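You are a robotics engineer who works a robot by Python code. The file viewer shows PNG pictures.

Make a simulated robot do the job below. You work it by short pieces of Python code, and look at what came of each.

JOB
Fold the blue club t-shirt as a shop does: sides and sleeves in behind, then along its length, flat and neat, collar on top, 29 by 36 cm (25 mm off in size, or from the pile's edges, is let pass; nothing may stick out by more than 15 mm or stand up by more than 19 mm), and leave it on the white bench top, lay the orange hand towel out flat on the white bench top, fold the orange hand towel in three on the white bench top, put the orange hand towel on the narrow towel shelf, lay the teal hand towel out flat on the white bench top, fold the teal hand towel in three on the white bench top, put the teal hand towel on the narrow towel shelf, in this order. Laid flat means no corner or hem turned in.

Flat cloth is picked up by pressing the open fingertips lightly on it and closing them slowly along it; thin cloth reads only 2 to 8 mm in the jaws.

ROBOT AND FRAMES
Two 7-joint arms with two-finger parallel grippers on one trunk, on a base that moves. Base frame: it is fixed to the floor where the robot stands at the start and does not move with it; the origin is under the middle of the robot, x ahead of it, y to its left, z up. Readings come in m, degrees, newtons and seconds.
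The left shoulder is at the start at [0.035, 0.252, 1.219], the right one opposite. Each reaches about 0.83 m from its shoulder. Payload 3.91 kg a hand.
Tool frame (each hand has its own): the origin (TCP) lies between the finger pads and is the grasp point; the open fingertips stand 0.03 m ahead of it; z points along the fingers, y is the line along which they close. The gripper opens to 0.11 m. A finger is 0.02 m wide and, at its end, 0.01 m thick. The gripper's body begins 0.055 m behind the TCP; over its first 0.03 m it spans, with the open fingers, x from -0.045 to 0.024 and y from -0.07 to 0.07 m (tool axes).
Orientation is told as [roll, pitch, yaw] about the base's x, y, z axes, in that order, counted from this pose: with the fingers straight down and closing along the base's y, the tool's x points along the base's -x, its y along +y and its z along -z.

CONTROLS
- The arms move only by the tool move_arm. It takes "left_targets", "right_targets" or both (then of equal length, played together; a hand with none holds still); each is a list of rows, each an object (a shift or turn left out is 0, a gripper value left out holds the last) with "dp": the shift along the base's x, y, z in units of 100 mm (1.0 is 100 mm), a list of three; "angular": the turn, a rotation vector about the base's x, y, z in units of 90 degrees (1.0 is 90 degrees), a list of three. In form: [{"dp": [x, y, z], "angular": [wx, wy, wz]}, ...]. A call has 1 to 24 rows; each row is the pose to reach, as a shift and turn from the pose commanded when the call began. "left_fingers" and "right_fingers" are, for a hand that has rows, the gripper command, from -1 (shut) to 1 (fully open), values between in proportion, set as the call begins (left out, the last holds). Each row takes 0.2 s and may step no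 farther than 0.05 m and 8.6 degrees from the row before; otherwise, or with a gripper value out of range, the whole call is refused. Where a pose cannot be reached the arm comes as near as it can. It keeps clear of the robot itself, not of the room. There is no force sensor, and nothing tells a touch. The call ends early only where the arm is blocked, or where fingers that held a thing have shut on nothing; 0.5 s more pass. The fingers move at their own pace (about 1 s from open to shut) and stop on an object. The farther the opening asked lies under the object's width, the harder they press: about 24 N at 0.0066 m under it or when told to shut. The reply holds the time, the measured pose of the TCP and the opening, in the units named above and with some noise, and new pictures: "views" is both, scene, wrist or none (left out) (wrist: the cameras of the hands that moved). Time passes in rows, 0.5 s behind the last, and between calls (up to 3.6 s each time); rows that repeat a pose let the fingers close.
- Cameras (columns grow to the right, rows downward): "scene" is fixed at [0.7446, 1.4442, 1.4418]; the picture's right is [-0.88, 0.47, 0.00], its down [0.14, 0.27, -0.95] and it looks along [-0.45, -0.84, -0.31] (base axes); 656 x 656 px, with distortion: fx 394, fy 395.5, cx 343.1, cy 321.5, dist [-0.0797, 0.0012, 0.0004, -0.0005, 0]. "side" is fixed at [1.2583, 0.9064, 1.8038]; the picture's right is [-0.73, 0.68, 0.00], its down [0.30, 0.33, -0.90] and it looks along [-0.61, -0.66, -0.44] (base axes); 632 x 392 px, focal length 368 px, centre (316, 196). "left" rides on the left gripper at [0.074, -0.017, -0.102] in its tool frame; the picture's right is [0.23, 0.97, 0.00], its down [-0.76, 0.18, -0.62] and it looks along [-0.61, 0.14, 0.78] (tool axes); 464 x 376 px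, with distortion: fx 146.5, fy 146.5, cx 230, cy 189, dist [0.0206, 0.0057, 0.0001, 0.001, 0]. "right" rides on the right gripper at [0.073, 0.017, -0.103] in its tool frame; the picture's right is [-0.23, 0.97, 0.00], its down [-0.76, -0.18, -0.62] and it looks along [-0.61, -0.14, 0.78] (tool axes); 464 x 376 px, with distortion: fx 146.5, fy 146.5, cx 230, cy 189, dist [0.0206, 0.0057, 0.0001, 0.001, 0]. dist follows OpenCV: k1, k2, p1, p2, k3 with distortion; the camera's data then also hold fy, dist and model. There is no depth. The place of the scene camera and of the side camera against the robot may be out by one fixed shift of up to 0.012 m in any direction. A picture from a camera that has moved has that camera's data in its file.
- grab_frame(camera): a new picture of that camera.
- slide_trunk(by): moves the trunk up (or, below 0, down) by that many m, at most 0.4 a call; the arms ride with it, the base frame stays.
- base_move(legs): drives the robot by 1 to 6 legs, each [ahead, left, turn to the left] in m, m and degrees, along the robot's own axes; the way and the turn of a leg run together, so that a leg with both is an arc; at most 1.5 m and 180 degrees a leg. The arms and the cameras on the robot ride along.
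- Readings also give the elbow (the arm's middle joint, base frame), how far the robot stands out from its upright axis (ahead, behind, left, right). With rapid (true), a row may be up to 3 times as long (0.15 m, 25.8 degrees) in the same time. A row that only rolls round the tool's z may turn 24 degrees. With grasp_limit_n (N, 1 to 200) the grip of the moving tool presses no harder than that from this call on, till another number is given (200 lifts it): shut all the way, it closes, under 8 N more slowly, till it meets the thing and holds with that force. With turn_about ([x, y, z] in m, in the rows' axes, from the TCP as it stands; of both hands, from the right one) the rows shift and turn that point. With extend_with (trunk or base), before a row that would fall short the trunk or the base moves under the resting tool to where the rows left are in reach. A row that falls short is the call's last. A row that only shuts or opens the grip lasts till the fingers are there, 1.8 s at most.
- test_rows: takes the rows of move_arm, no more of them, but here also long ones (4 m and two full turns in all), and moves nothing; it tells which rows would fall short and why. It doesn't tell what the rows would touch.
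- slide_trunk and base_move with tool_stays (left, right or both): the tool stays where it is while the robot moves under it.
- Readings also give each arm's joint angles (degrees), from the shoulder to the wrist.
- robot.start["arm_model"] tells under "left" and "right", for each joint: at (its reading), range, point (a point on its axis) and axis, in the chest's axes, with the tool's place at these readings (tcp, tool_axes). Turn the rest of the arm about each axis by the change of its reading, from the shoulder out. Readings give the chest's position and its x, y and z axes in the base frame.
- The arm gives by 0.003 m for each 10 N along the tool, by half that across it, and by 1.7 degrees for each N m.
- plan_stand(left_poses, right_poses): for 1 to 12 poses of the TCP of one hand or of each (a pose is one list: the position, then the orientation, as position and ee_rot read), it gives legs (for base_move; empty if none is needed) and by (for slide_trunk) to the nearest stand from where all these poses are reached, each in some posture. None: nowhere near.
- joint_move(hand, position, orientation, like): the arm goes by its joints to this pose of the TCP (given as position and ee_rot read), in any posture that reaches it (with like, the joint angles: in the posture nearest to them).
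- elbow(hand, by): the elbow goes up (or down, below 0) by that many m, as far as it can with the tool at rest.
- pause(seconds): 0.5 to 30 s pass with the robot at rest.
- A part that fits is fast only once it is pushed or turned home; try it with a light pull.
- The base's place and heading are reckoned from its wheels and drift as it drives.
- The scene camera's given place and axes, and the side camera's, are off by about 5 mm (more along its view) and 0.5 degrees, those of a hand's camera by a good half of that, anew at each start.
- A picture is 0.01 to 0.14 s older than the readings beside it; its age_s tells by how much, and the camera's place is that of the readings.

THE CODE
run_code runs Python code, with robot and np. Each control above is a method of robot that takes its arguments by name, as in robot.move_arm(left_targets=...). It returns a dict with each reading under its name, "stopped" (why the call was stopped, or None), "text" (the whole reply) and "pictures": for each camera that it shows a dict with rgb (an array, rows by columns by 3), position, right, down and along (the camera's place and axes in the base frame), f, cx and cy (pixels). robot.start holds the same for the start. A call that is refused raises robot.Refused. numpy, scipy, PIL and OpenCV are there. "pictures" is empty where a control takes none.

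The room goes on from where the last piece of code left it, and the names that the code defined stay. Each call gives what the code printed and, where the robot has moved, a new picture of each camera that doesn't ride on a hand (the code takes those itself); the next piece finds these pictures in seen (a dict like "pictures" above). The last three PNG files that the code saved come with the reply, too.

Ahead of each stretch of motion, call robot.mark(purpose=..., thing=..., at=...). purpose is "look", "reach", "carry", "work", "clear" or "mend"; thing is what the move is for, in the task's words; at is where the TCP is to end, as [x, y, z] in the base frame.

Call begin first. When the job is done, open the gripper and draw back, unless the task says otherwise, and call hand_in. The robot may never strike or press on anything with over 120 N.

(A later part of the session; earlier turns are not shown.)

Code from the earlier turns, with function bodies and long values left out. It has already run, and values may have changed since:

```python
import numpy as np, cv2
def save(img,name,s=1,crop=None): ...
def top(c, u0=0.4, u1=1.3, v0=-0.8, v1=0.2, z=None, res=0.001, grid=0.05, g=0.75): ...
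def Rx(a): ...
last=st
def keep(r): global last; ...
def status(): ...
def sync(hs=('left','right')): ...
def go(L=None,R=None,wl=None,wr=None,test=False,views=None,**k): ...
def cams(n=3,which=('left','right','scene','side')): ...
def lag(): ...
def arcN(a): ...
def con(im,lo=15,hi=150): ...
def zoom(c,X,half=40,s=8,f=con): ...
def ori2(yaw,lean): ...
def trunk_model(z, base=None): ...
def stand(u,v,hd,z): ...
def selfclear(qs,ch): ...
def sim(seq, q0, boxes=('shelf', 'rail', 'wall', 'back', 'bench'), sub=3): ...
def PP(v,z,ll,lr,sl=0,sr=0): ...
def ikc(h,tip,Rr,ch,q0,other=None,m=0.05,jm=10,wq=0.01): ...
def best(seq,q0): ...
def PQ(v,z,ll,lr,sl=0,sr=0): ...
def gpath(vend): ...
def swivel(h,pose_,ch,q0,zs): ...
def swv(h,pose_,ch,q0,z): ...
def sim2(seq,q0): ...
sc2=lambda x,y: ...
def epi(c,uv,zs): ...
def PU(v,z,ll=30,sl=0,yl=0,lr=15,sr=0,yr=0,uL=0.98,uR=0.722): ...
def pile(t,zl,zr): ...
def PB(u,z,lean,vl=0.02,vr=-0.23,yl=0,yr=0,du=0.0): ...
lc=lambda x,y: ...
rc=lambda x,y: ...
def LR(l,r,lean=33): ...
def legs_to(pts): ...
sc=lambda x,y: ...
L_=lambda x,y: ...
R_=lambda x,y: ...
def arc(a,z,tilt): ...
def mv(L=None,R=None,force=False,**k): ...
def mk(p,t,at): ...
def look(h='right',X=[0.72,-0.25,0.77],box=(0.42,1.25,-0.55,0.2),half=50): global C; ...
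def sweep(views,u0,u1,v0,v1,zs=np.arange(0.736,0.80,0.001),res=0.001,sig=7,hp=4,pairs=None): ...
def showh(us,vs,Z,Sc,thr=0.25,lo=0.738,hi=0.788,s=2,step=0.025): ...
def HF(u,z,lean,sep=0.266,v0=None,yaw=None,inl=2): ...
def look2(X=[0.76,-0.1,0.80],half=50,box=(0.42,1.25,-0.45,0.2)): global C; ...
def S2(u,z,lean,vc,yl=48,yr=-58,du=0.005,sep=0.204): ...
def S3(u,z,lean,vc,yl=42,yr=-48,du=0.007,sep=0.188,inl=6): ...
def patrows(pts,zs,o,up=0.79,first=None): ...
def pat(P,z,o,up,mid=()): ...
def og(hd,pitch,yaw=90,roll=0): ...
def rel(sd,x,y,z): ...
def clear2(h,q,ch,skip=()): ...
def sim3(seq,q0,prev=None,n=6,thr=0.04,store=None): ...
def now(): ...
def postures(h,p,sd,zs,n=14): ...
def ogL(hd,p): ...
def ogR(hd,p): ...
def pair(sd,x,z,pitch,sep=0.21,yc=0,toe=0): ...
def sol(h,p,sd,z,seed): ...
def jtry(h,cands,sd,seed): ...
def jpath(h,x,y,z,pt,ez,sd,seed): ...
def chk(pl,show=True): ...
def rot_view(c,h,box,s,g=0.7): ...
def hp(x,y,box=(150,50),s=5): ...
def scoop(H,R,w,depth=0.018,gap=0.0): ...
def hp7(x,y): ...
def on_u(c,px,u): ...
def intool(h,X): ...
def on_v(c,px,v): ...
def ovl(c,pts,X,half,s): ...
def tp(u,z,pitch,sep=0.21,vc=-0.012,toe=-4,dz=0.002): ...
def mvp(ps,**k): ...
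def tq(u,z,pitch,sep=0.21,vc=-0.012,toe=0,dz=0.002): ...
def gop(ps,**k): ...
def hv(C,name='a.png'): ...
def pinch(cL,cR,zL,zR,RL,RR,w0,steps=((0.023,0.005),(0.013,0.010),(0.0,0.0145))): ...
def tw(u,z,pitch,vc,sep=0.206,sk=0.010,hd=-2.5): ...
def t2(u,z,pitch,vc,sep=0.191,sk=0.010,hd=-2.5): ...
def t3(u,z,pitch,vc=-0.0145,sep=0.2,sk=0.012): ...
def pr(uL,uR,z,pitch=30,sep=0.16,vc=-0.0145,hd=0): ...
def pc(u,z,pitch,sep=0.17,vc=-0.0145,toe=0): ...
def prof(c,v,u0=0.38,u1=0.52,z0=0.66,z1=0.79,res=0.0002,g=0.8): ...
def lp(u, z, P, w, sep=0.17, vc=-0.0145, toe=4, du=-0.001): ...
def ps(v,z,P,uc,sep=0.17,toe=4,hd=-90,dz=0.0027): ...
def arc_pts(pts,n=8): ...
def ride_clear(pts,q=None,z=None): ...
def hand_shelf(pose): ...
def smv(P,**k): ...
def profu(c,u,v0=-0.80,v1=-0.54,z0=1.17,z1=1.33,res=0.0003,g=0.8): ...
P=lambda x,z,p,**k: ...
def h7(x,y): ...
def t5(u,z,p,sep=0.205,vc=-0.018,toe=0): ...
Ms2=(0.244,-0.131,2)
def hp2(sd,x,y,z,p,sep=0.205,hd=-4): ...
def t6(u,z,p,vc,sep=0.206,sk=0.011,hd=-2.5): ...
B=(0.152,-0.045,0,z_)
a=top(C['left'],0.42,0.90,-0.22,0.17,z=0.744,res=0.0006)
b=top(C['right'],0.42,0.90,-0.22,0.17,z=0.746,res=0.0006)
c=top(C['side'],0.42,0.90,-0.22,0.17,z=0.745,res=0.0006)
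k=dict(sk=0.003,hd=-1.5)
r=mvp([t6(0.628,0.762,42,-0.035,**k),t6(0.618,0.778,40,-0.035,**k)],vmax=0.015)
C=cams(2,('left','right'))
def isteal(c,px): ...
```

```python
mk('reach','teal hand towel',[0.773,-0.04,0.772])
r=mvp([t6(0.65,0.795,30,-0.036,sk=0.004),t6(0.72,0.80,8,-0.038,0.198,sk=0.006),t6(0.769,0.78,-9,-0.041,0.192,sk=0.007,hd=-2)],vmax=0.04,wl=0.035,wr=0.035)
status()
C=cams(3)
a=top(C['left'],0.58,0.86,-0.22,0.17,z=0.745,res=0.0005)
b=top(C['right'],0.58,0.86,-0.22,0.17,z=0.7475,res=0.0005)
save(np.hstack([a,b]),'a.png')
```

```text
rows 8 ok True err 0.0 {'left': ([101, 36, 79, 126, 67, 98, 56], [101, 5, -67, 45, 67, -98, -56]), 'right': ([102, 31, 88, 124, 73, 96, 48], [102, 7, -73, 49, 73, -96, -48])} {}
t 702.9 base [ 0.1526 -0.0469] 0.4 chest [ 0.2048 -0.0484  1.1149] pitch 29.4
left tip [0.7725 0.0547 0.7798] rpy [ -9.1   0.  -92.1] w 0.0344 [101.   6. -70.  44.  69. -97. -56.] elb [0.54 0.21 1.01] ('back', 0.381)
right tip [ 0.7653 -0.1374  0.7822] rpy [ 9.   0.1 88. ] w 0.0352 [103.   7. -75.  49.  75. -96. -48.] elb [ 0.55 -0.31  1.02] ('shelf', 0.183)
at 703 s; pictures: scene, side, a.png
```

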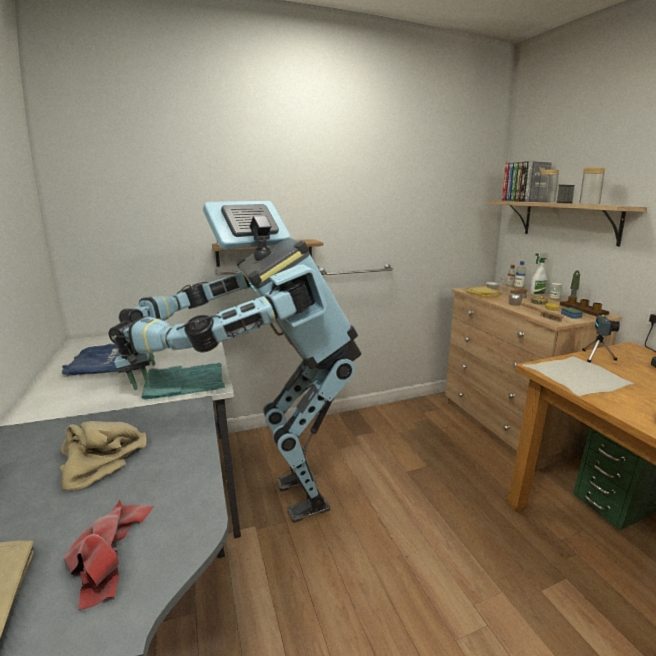

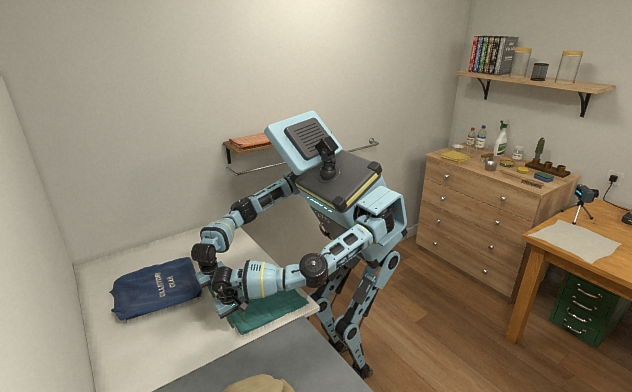

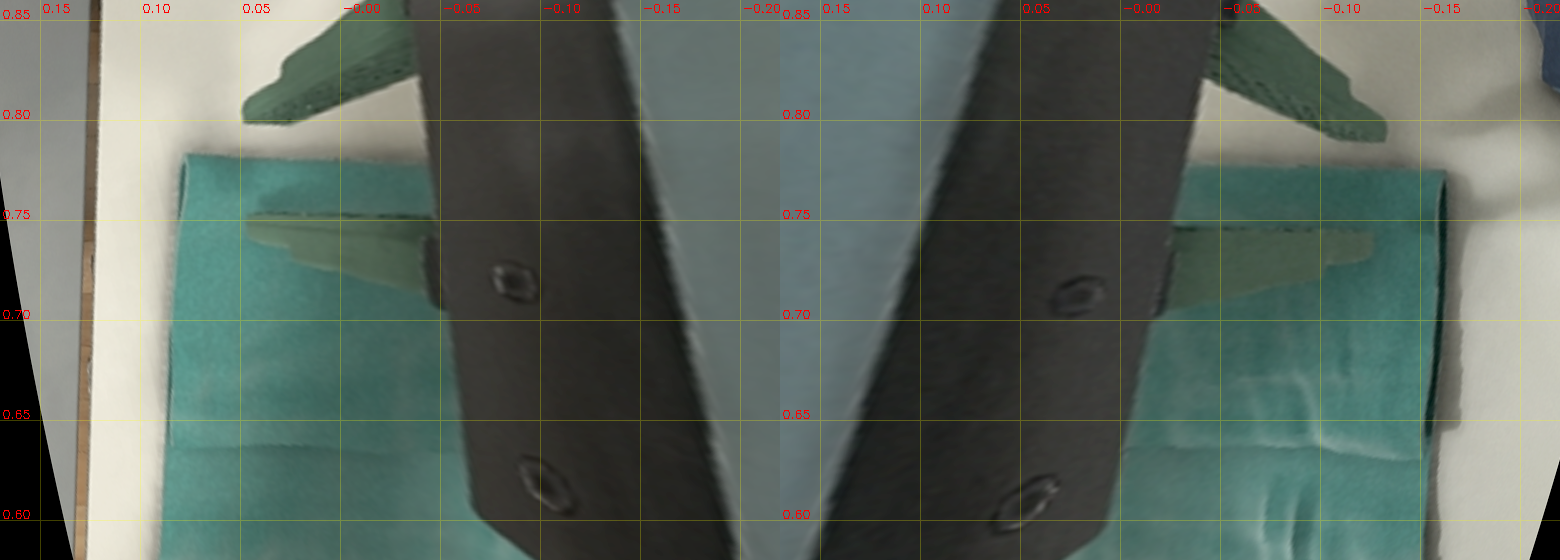

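```python
aL,aR=0.782,0.775; vL,vR=0.055,-0.139
def ap(du,z,p): return ([aL+du,vL,z-0.0027],ogL(-2,p)),([aR+du,vR,z],ogR(-2,p))
r=mvp([ap(-0.007,0.758,-9),ap(-0.007,0.7413,-9)],vmax=0.016); lag()
if r is not None:
    for w_,du,z,p,n in((0.024,-0.0115,0.7417,-9.5,1),(0.014,-0.016,0.7425,-9.5,1),(0.0,-0.019,0.7432,-9.5,2)):
        a_,b_=ap(du,z,p); r=go([a_]*n,[b_]*n,wl=w_,wr=w_)
status()
C=cams(2,('left','right')); hv(C,'a.png')
```

```text
rows 4 ok True err 0.0 {'left': ([101, 5, 71, 43, 69, 96, 60], [99, 3, -71, 37, 68, -92, -60]), 'right': ([102, 7, 76, 47, 75, 94, 52], [100, 5, -76, 43, 74, -91, -52])} {}
l cmd [0.775  0.055  0.7386] meas [0.775  0.0539 0.7429] w 0.0344 | r cmd [ 0.768  -0.139   0.7413] meas [ 0.768  -0.1394  0.7453] w 0.0352
t 707.0 base [ 0.1526 -0.047 ] 0.4 chest [ 0.2042 -0.0482  1.1147] pitch 29.3
left tip [0.764  0.054  0.7442] rpy [ -9.2   0.1 -92. ] w 0.0074 [ 98.   5. -70.  44.  68. -94. -56.] elb [0.54 0.21 0.99] ('back', 0.389)
right tip [ 0.7567 -0.1388  0.7462] rpy [ 9.1 -0.1 87.9] w 0.007 [ 99.   8. -75.  49.  73. -93. -48.] elb [ 0.54 -0.31  1.  ] ('shelf', 0.183)
at 707 s; pictures: scene, side, a.png
```

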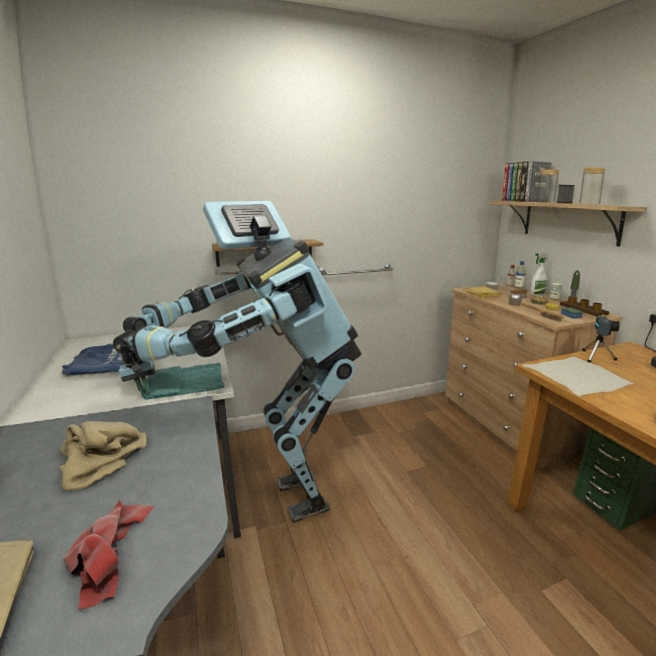

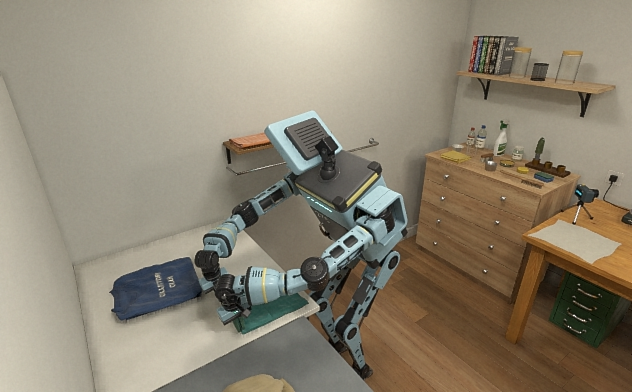

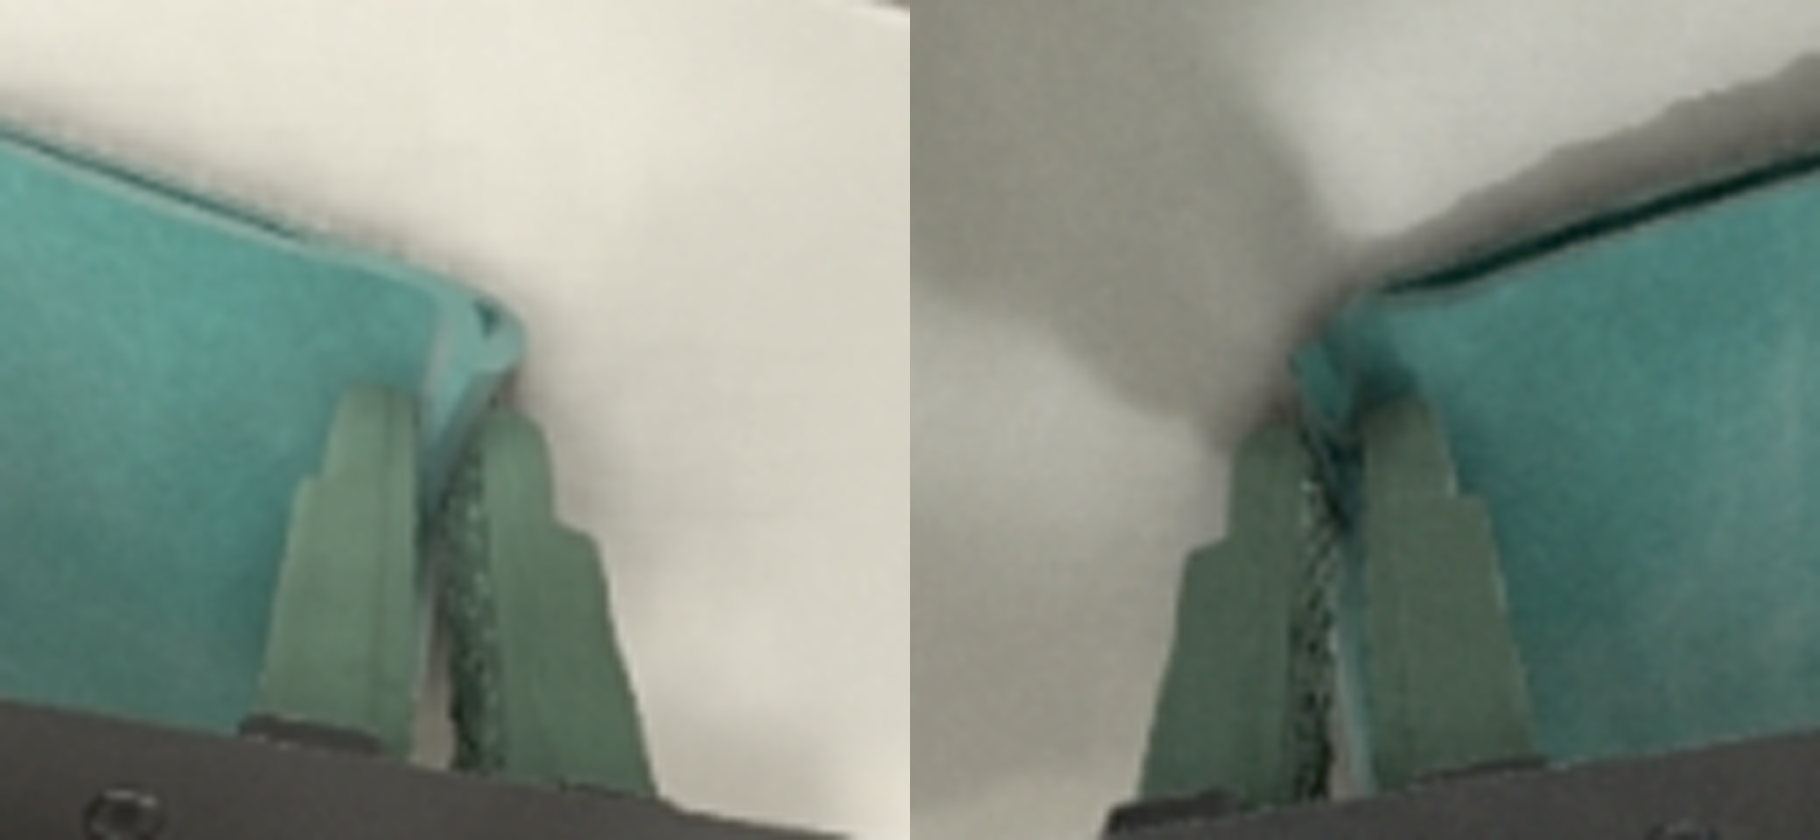

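```python
mk('work','teal hand towel',[0.48,-0.024,0.785])
k=dict(sep=0.194,sk=0.007,hd=-2)
r=mvp([t6(0.757,0.757,-5,-0.0415,**k),t6(0.742,0.795,3,-0.040,**k),t6(0.715,0.832,12,-0.038,**k),t6(0.682,0.856,20,-0.036,**k)],vmax=0.025)
status()
C=cams(2); hv(C,'a.png')
save(np.hstack([zoom(C['scene'],[0.66,-0.03,0.78],60,6),zoom(C['side'],[0.66,-0.03,0.78],60,6)]),'c.png')
```

```text
rows 8 ok True err 0.0 {'left': ([97, 29, 70, 110, 67, 99, 53], [95, 29, -68, 110, 53, -99, -22]), 'right': ([101, 27, 75, 110, 72, 98, 45], [101, 27, -75, 110, 56, -98, -12])} {}
t 709.1 base [ 0.1526 -0.047 ] 0.4 chest [ 0.2047 -0.0483  1.115 ] pitch 29.4
left tip [0.6855 0.0606 0.8558] rpy [ 20.1   0.2 -92. ] w 0.0059 [ 96.  29. -69. 110.  54. -98. -21.] elb [0.5  0.34 0.99] ('back', 0.523)
right tip [ 0.6782 -0.134   0.8582] rpy [-20.   -0.2  87.8] w 0.0063 [102.  28. -77. 110.  57. -96. -10.] elb [ 0.52 -0.43  1.02] ('shelf', 0.141)
crop 116 311 6
crop 194 234 6
at 712 s; pictures: scene, side, a.png, c.png
```

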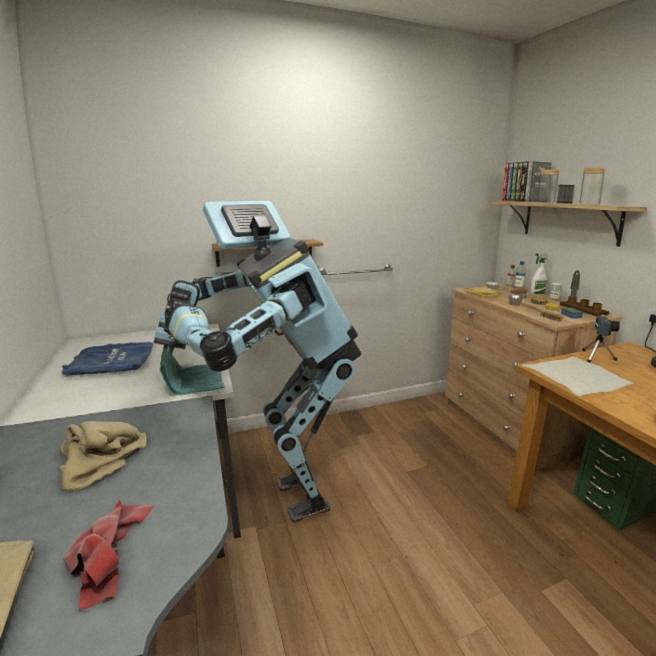

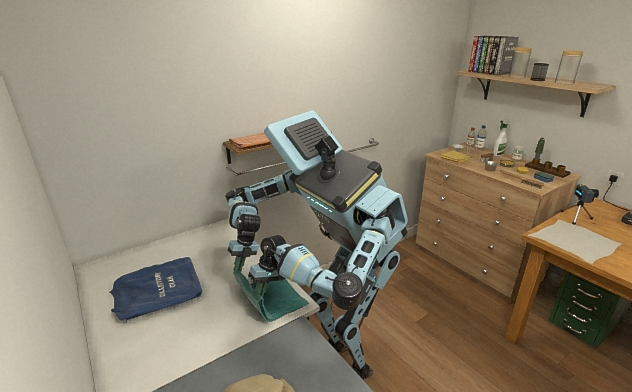

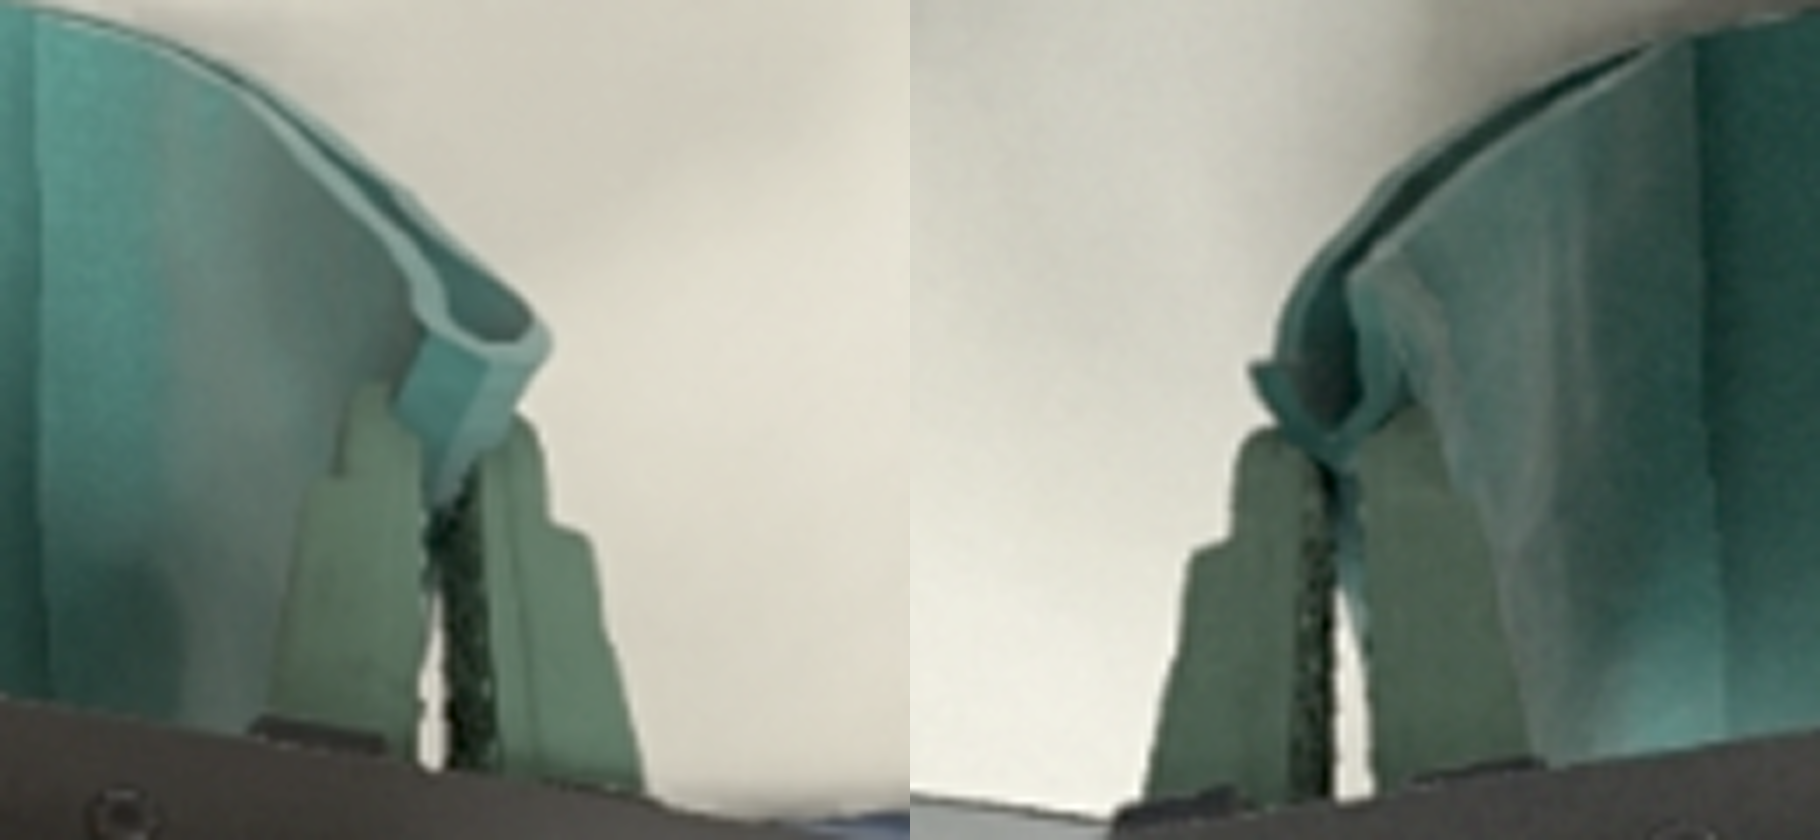

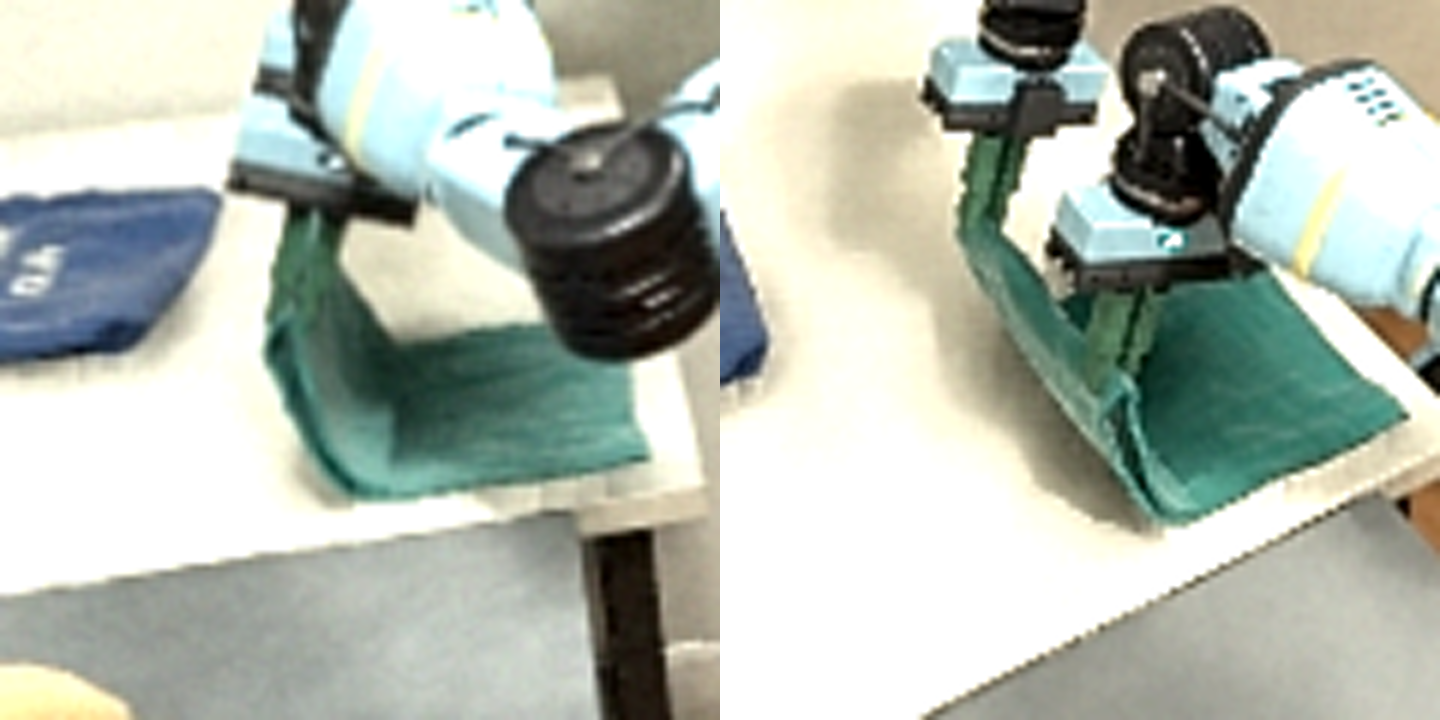

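```python
r=mvp([t6(0.658,0.875,23,-0.034,**k),t6(0.636,0.883,26,-0.033,**k)],vmax=0.015)
status()
if r is not None and min(last['left_grip_width'],last['right_grip_width'])>0.002:
    r=keep(robot.base_move(legs=legs_to([(0.033,-0.035,0)]),tool_stays='both')); print(r['stopped']); sync(); status()
C=cams(3)
save(np.hstack([rot_view(C[h],h,(110,40,350,220),3.8) for h in('left','right')]),'b.png')
save(np.hstack([prof(C['left'],0.085,0.54,0.70,0.73,0.90,0.0003),prof(C['right'],-0.153,0.54,0.70,0.73,0.90,0.0003),prof(C['scene'],0.095,0.54,0.70,0.73,0.90,0.0003)]),'p1.png')
```

```text
rows 5 ok True err 0.0 {'left': ([96, 32, 69, 125, 54, 103, 20], [96, 32, -69, 125, 51, -103, -13]), 'right': ([103, 28, 77, 123, 57, 103, 9], [103, 28, -77, 123, 54, -103, -1])} {}
t 713.3 base [ 0.1526 -0.047 ] 0.4 chest [ 0.2047 -0.0485  1.1164] pitch 29.3
left tip [0.6398 0.0636 0.8829] rpy [ 26.    0.1 -92.2] w 0.0059 [  96.   33.  -70.  125.   51. -102.  -13.] elb [0.5  0.36 1.  ] ('shelf', 0.58)
right tip [ 0.6323 -0.131   0.8848] rpy [-26.    0.   87.8] w 0.0063 [ 104.   28.  -78.  123.   54. -102.   -0.] elb [ 0.52 -0.43  1.03] ('shelf', 0.131)
None
t 716.7 base [ 0.0372 -0.0382] 0.1 chest [ 0.0884 -0.0356  1.1157] pitch 29.3
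left tip [0.6427 0.0667 0.8829] rpy [ 26.2  -0.2 -91.9] w 0.0059 [100.  26. -69.  98.  50. -92. -28.] elb [0.4  0.33 1.01] ('back', 0.577)
right tip [ 0.6362 -0.1269  0.8851] rpy [-26.2  -0.2  88.2] w 0.0063 [106.  26. -77.  99.  54. -90. -19.] elb [ 0.41 -0.4   1.04] ('shelf', 0.131)
at 717 s; pictures: scene, side, b.png, p1.png
```

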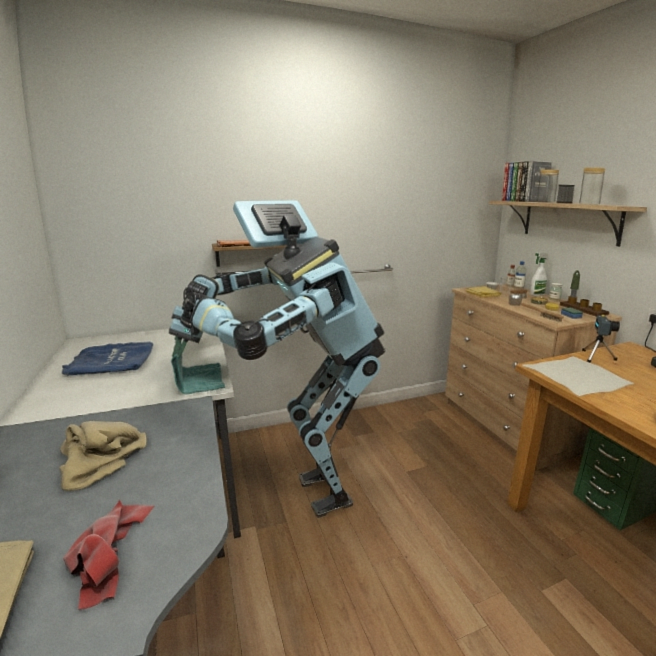

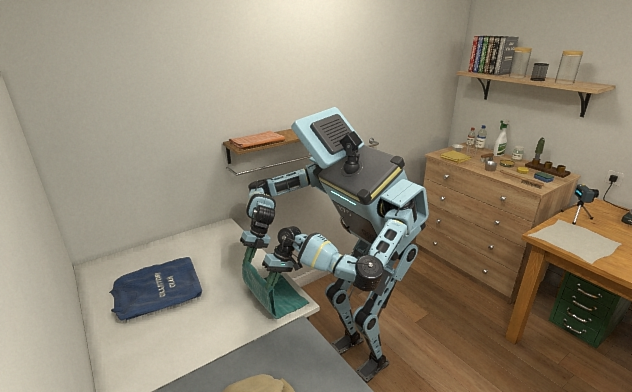

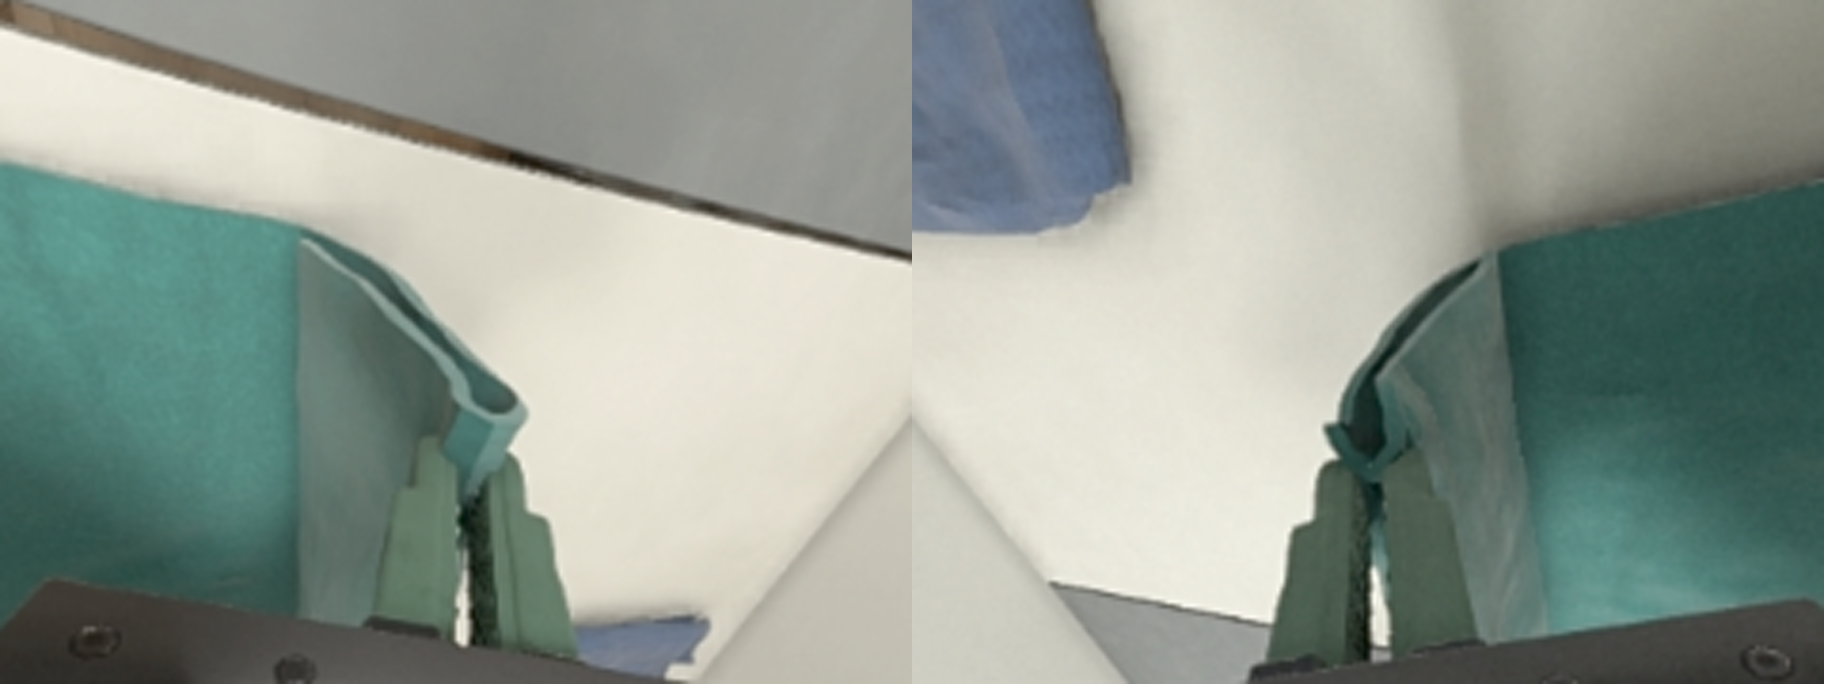

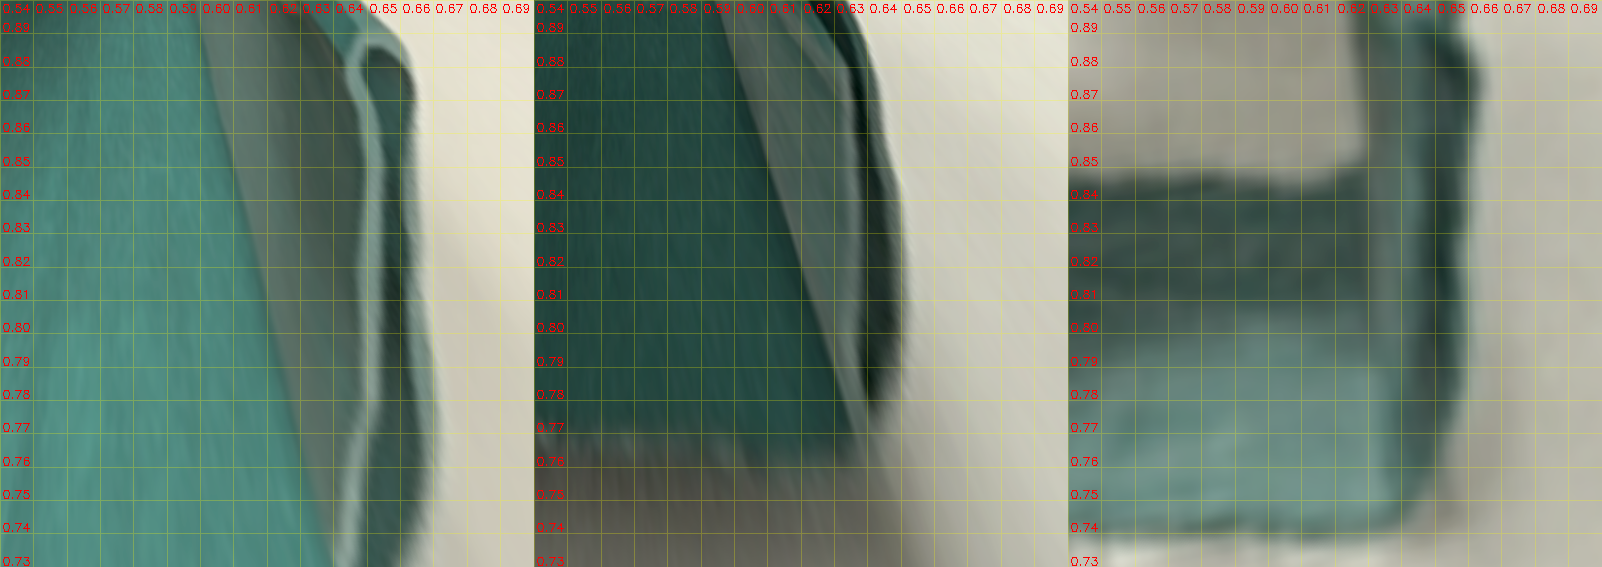

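```python
r=mvp([t6(0.614,0.880,29,-0.030,**k),t6(0.588,0.864,33,-0.0285,**k),t6(0.553,0.831,39,-0.027,**k),t6(0.52,0.794,46,-0.025,**k),t6(0.503,0.774,50,-0.024,**k)],vmax=0.022)
status()
C=cams(3); hv(C,'b.png')
a=top(C['left'],0.42,0.72,-0.22,0.17,z=0.741,res=0.0006)
b=top(C['right'],0.42,0.72,-0.22,0.17,z=0.7435,res=0.0006)
c=top(C['side'],0.42,0.72,-0.22,0.17,z=0.745,res=0.0006)
save(np.hstack([a,b,c]),'a.png')
save(np.hstack([zoom(C['scene'],[0.56,-0.03,0.76],50,7),zoom(C['side'],[0.56,-0.03,0.76],50,7)]),'c.png')
```

```text
rows 11 ok True err 0.0 {'left': ([99, 36, 89, 129, 49, 94, 26], [79, 36, -89, 129, 0, -92, -2]), 'right': ([106, 30, 100, 127, 53, 99, 16], [89, 29, -100, 127, 6, -99, 11])} {}
t 719.8 base [ 0.0371 -0.0382] 0.1 chest [ 0.0883 -0.0359  1.1152] pitch 29.4
left tip [0.5064 0.0725 0.7746] rpy [ 50.    0.2 -92.1] w 0.0056 [ 80.  36. -89. 129.   1. -92.  -2.] elb [0.33 0.39 0.92] ('shelf', 0.628)
right tip [ 0.4994 -0.1215  0.776 ] rpy [-50.1   0.1  87.9] w 0.0063 [  90.   28. -100.  127.    6.  -99.   11.] elb [ 0.37 -0.42  0.95] ('rail', 0.144)
crop 152 322 7
crop 226 239 7
at 720 s; pictures: scene, side, b.png, a.png, c.png
```

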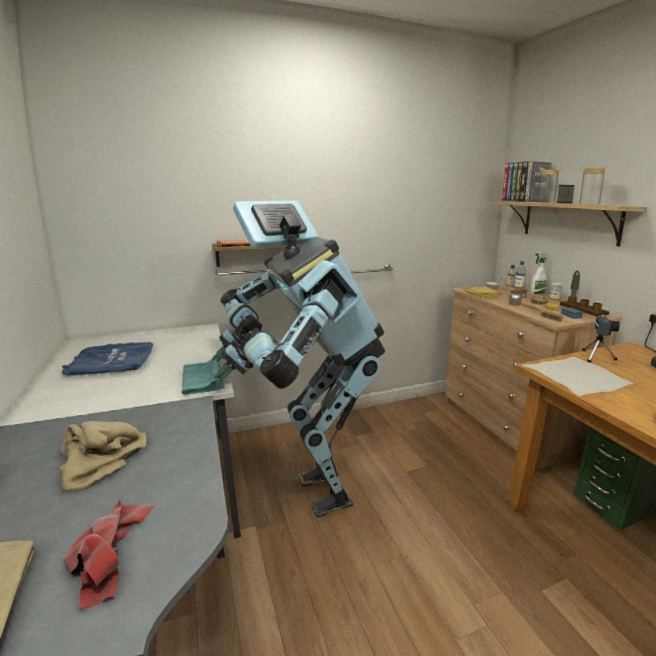

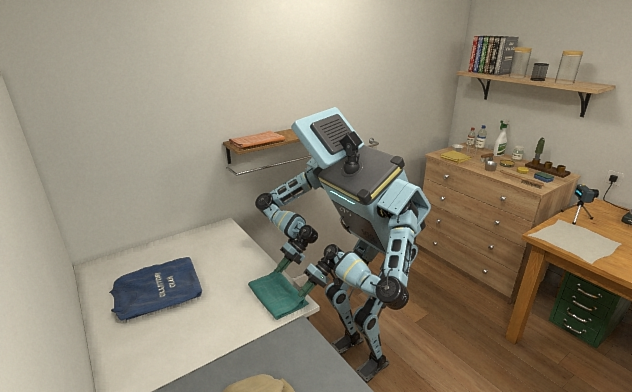

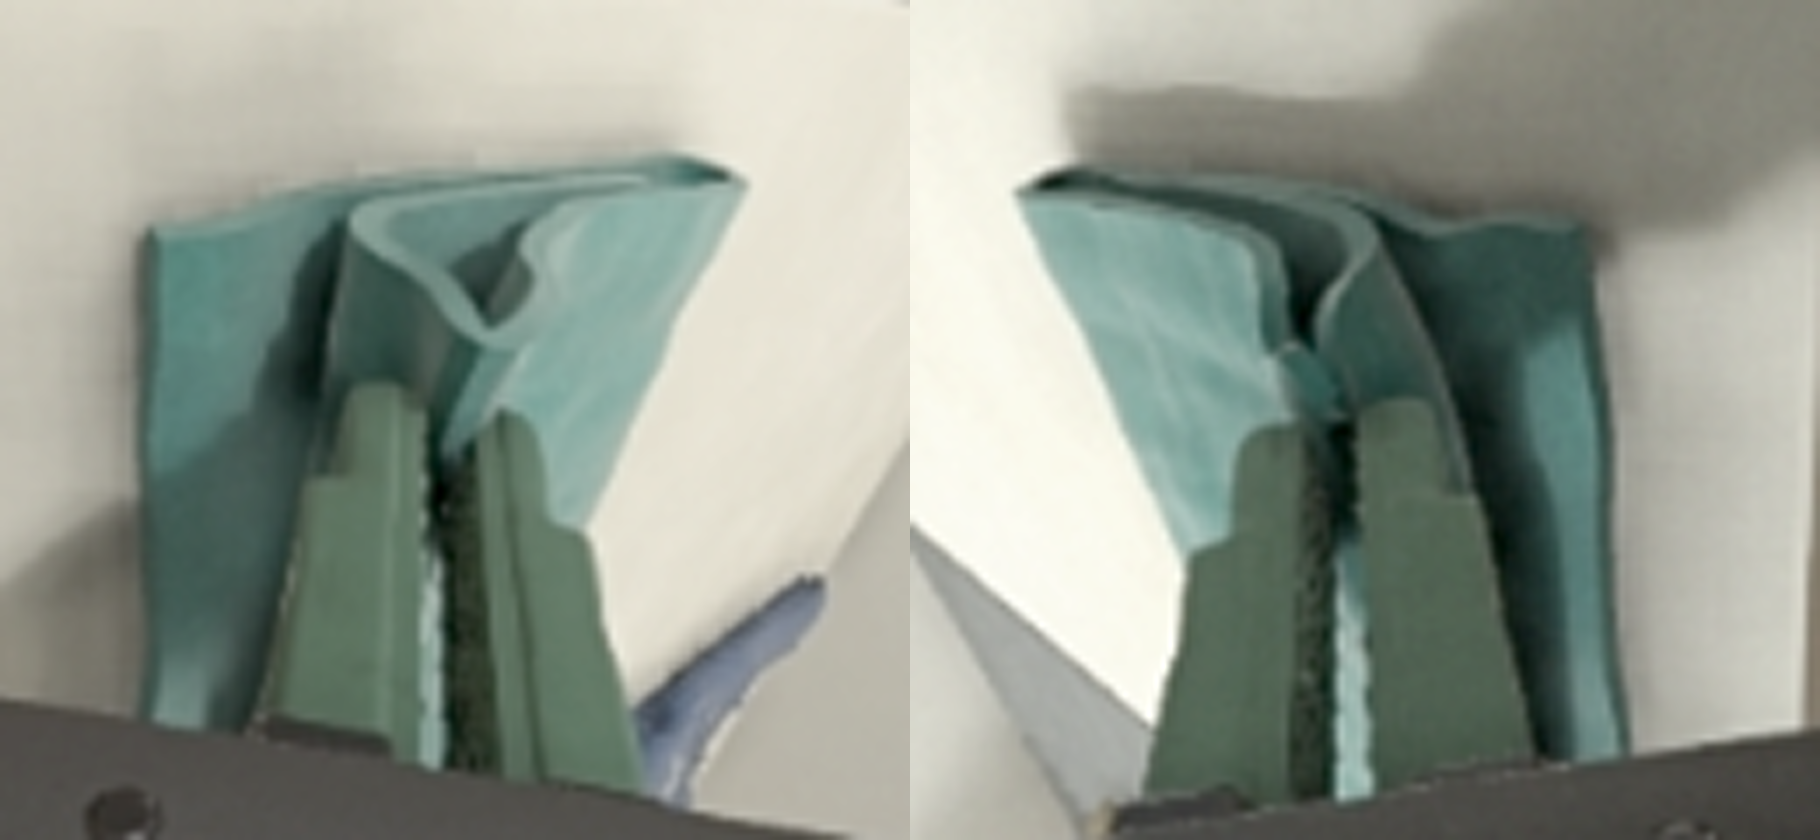

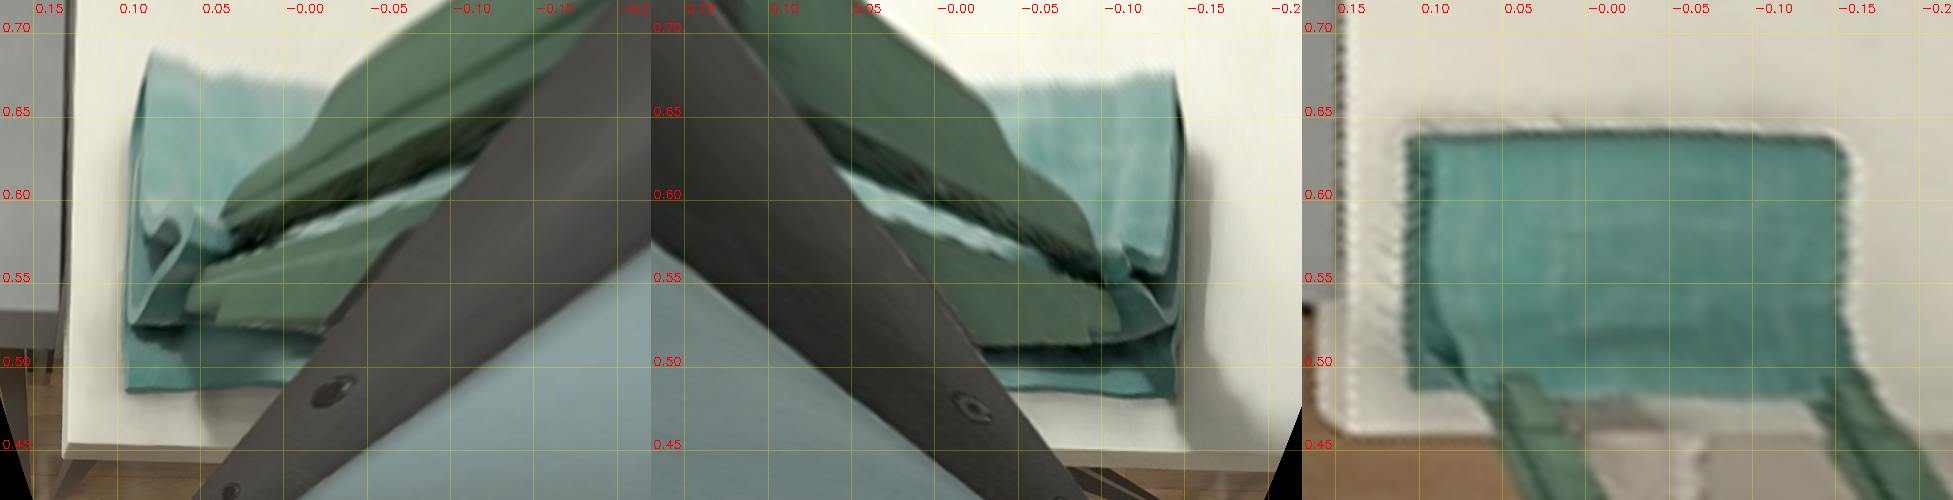

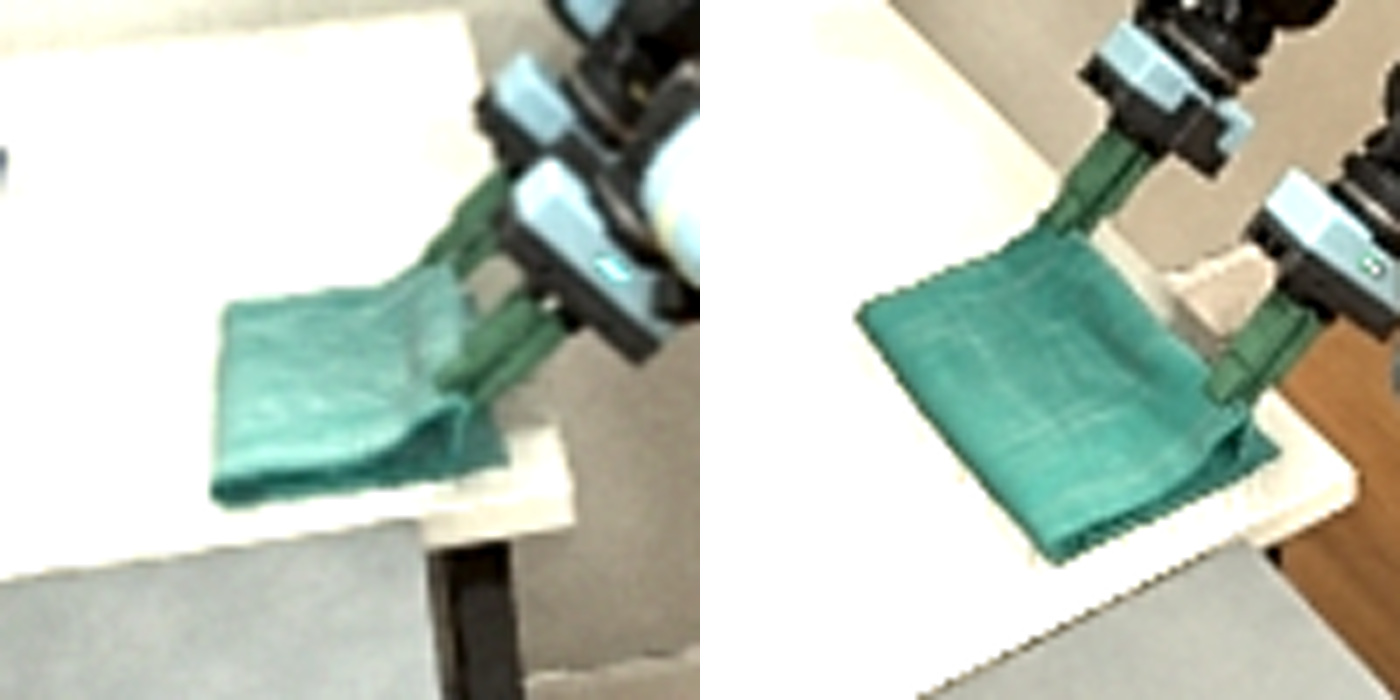

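```python
k=dict(sep=0.195,sk=0.004,hd=-1)
r=mvp([t6(0.492,0.763,53,-0.0245,**k)],vmax=0.008)
mk('clear','teal hand towel',[0.44,-0.025,0.805])
r=gop([t6(0.492,0.764,53,-0.0245,**k)],wl=0.018,wr=0.018)
r=mvp([t6(0.477,0.767,53,-0.0245,**k),t6(0.465,0.783,50,-0.0245,**k)],vmax=0.012)
status()
C=cams(3); hv(C,'b.png')
a=top(C['left'],0.42,0.72,-0.22,0.17,z=0.745,res=0.0006)
b=top(C['right'],0.42,0.72,-0.22,0.17,z=0.7475,res=0.0006)
c=top(C['side'],0.42,0.72,-0.22,0.17,z=0.747,res=0.0006)
save(np.hstack([a,b,c]),'a.png')
save(np.hstack([zoom(C['scene'],[0.56,-0.03,0.76],50,7),zoom(C['side'],[0.56,-0.03,0.76],50,7)]),'c.png')
```

```text
rows 3 ok True err 0.0 {'left': ([79, 36, 92, 129, 7, 93, 1], [77, 35, -92, 129, -7, -93, 1]), 'right': ([89, 29, 104, 127, 4, 99, 13], [88, 29, -104, 127, -1, -99, 13])} {}
rows 1 ok True err 0.0 {'left': ([77, 35, 92, 129, 7, 93, 0], [77, 35, -92, 129, -7, -93, 0]), 'right': ([88, 29, 104, 127, 1, 99, 13], [88, 29, -104, 127, -1, -99, 13])} {}
rows 4 ok True err 0.0 {'left': ([77, 35, 93, 135, 8, 99, 1], [77, 35, -91, 135, -3, -99, -1]), 'right': ([88, 28, 104, 133, 3, 105, 13], [88, 28, -102, 133, 3, -105, 12])} {}
t 723.1 base [ 0.0371 -0.0382] 0.1 chest [ 0.0882 -0.0358  1.1155] pitch 29.3
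left tip [0.4666 0.0729 0.783 ] rpy [ 50.1  -0.1 -91.2] w 0.0178 [ 76.  35. -90. 135.  -3. -99.  -1.] elb [0.32 0.38 0.91] ('shelf', 0.623)
right tip [ 0.4626 -0.1219  0.7854] rpy [-50.    0.   89.2] w 0.0181 [  89.   28. -102.  133.    4. -105.   12.] elb [ 0.37 -0.42  0.94] ('rail', 0.144)
crop 152 322 7
crop 226 239 7
at 723 s; pictures: scene, side, b.png, a.png, c.png
```

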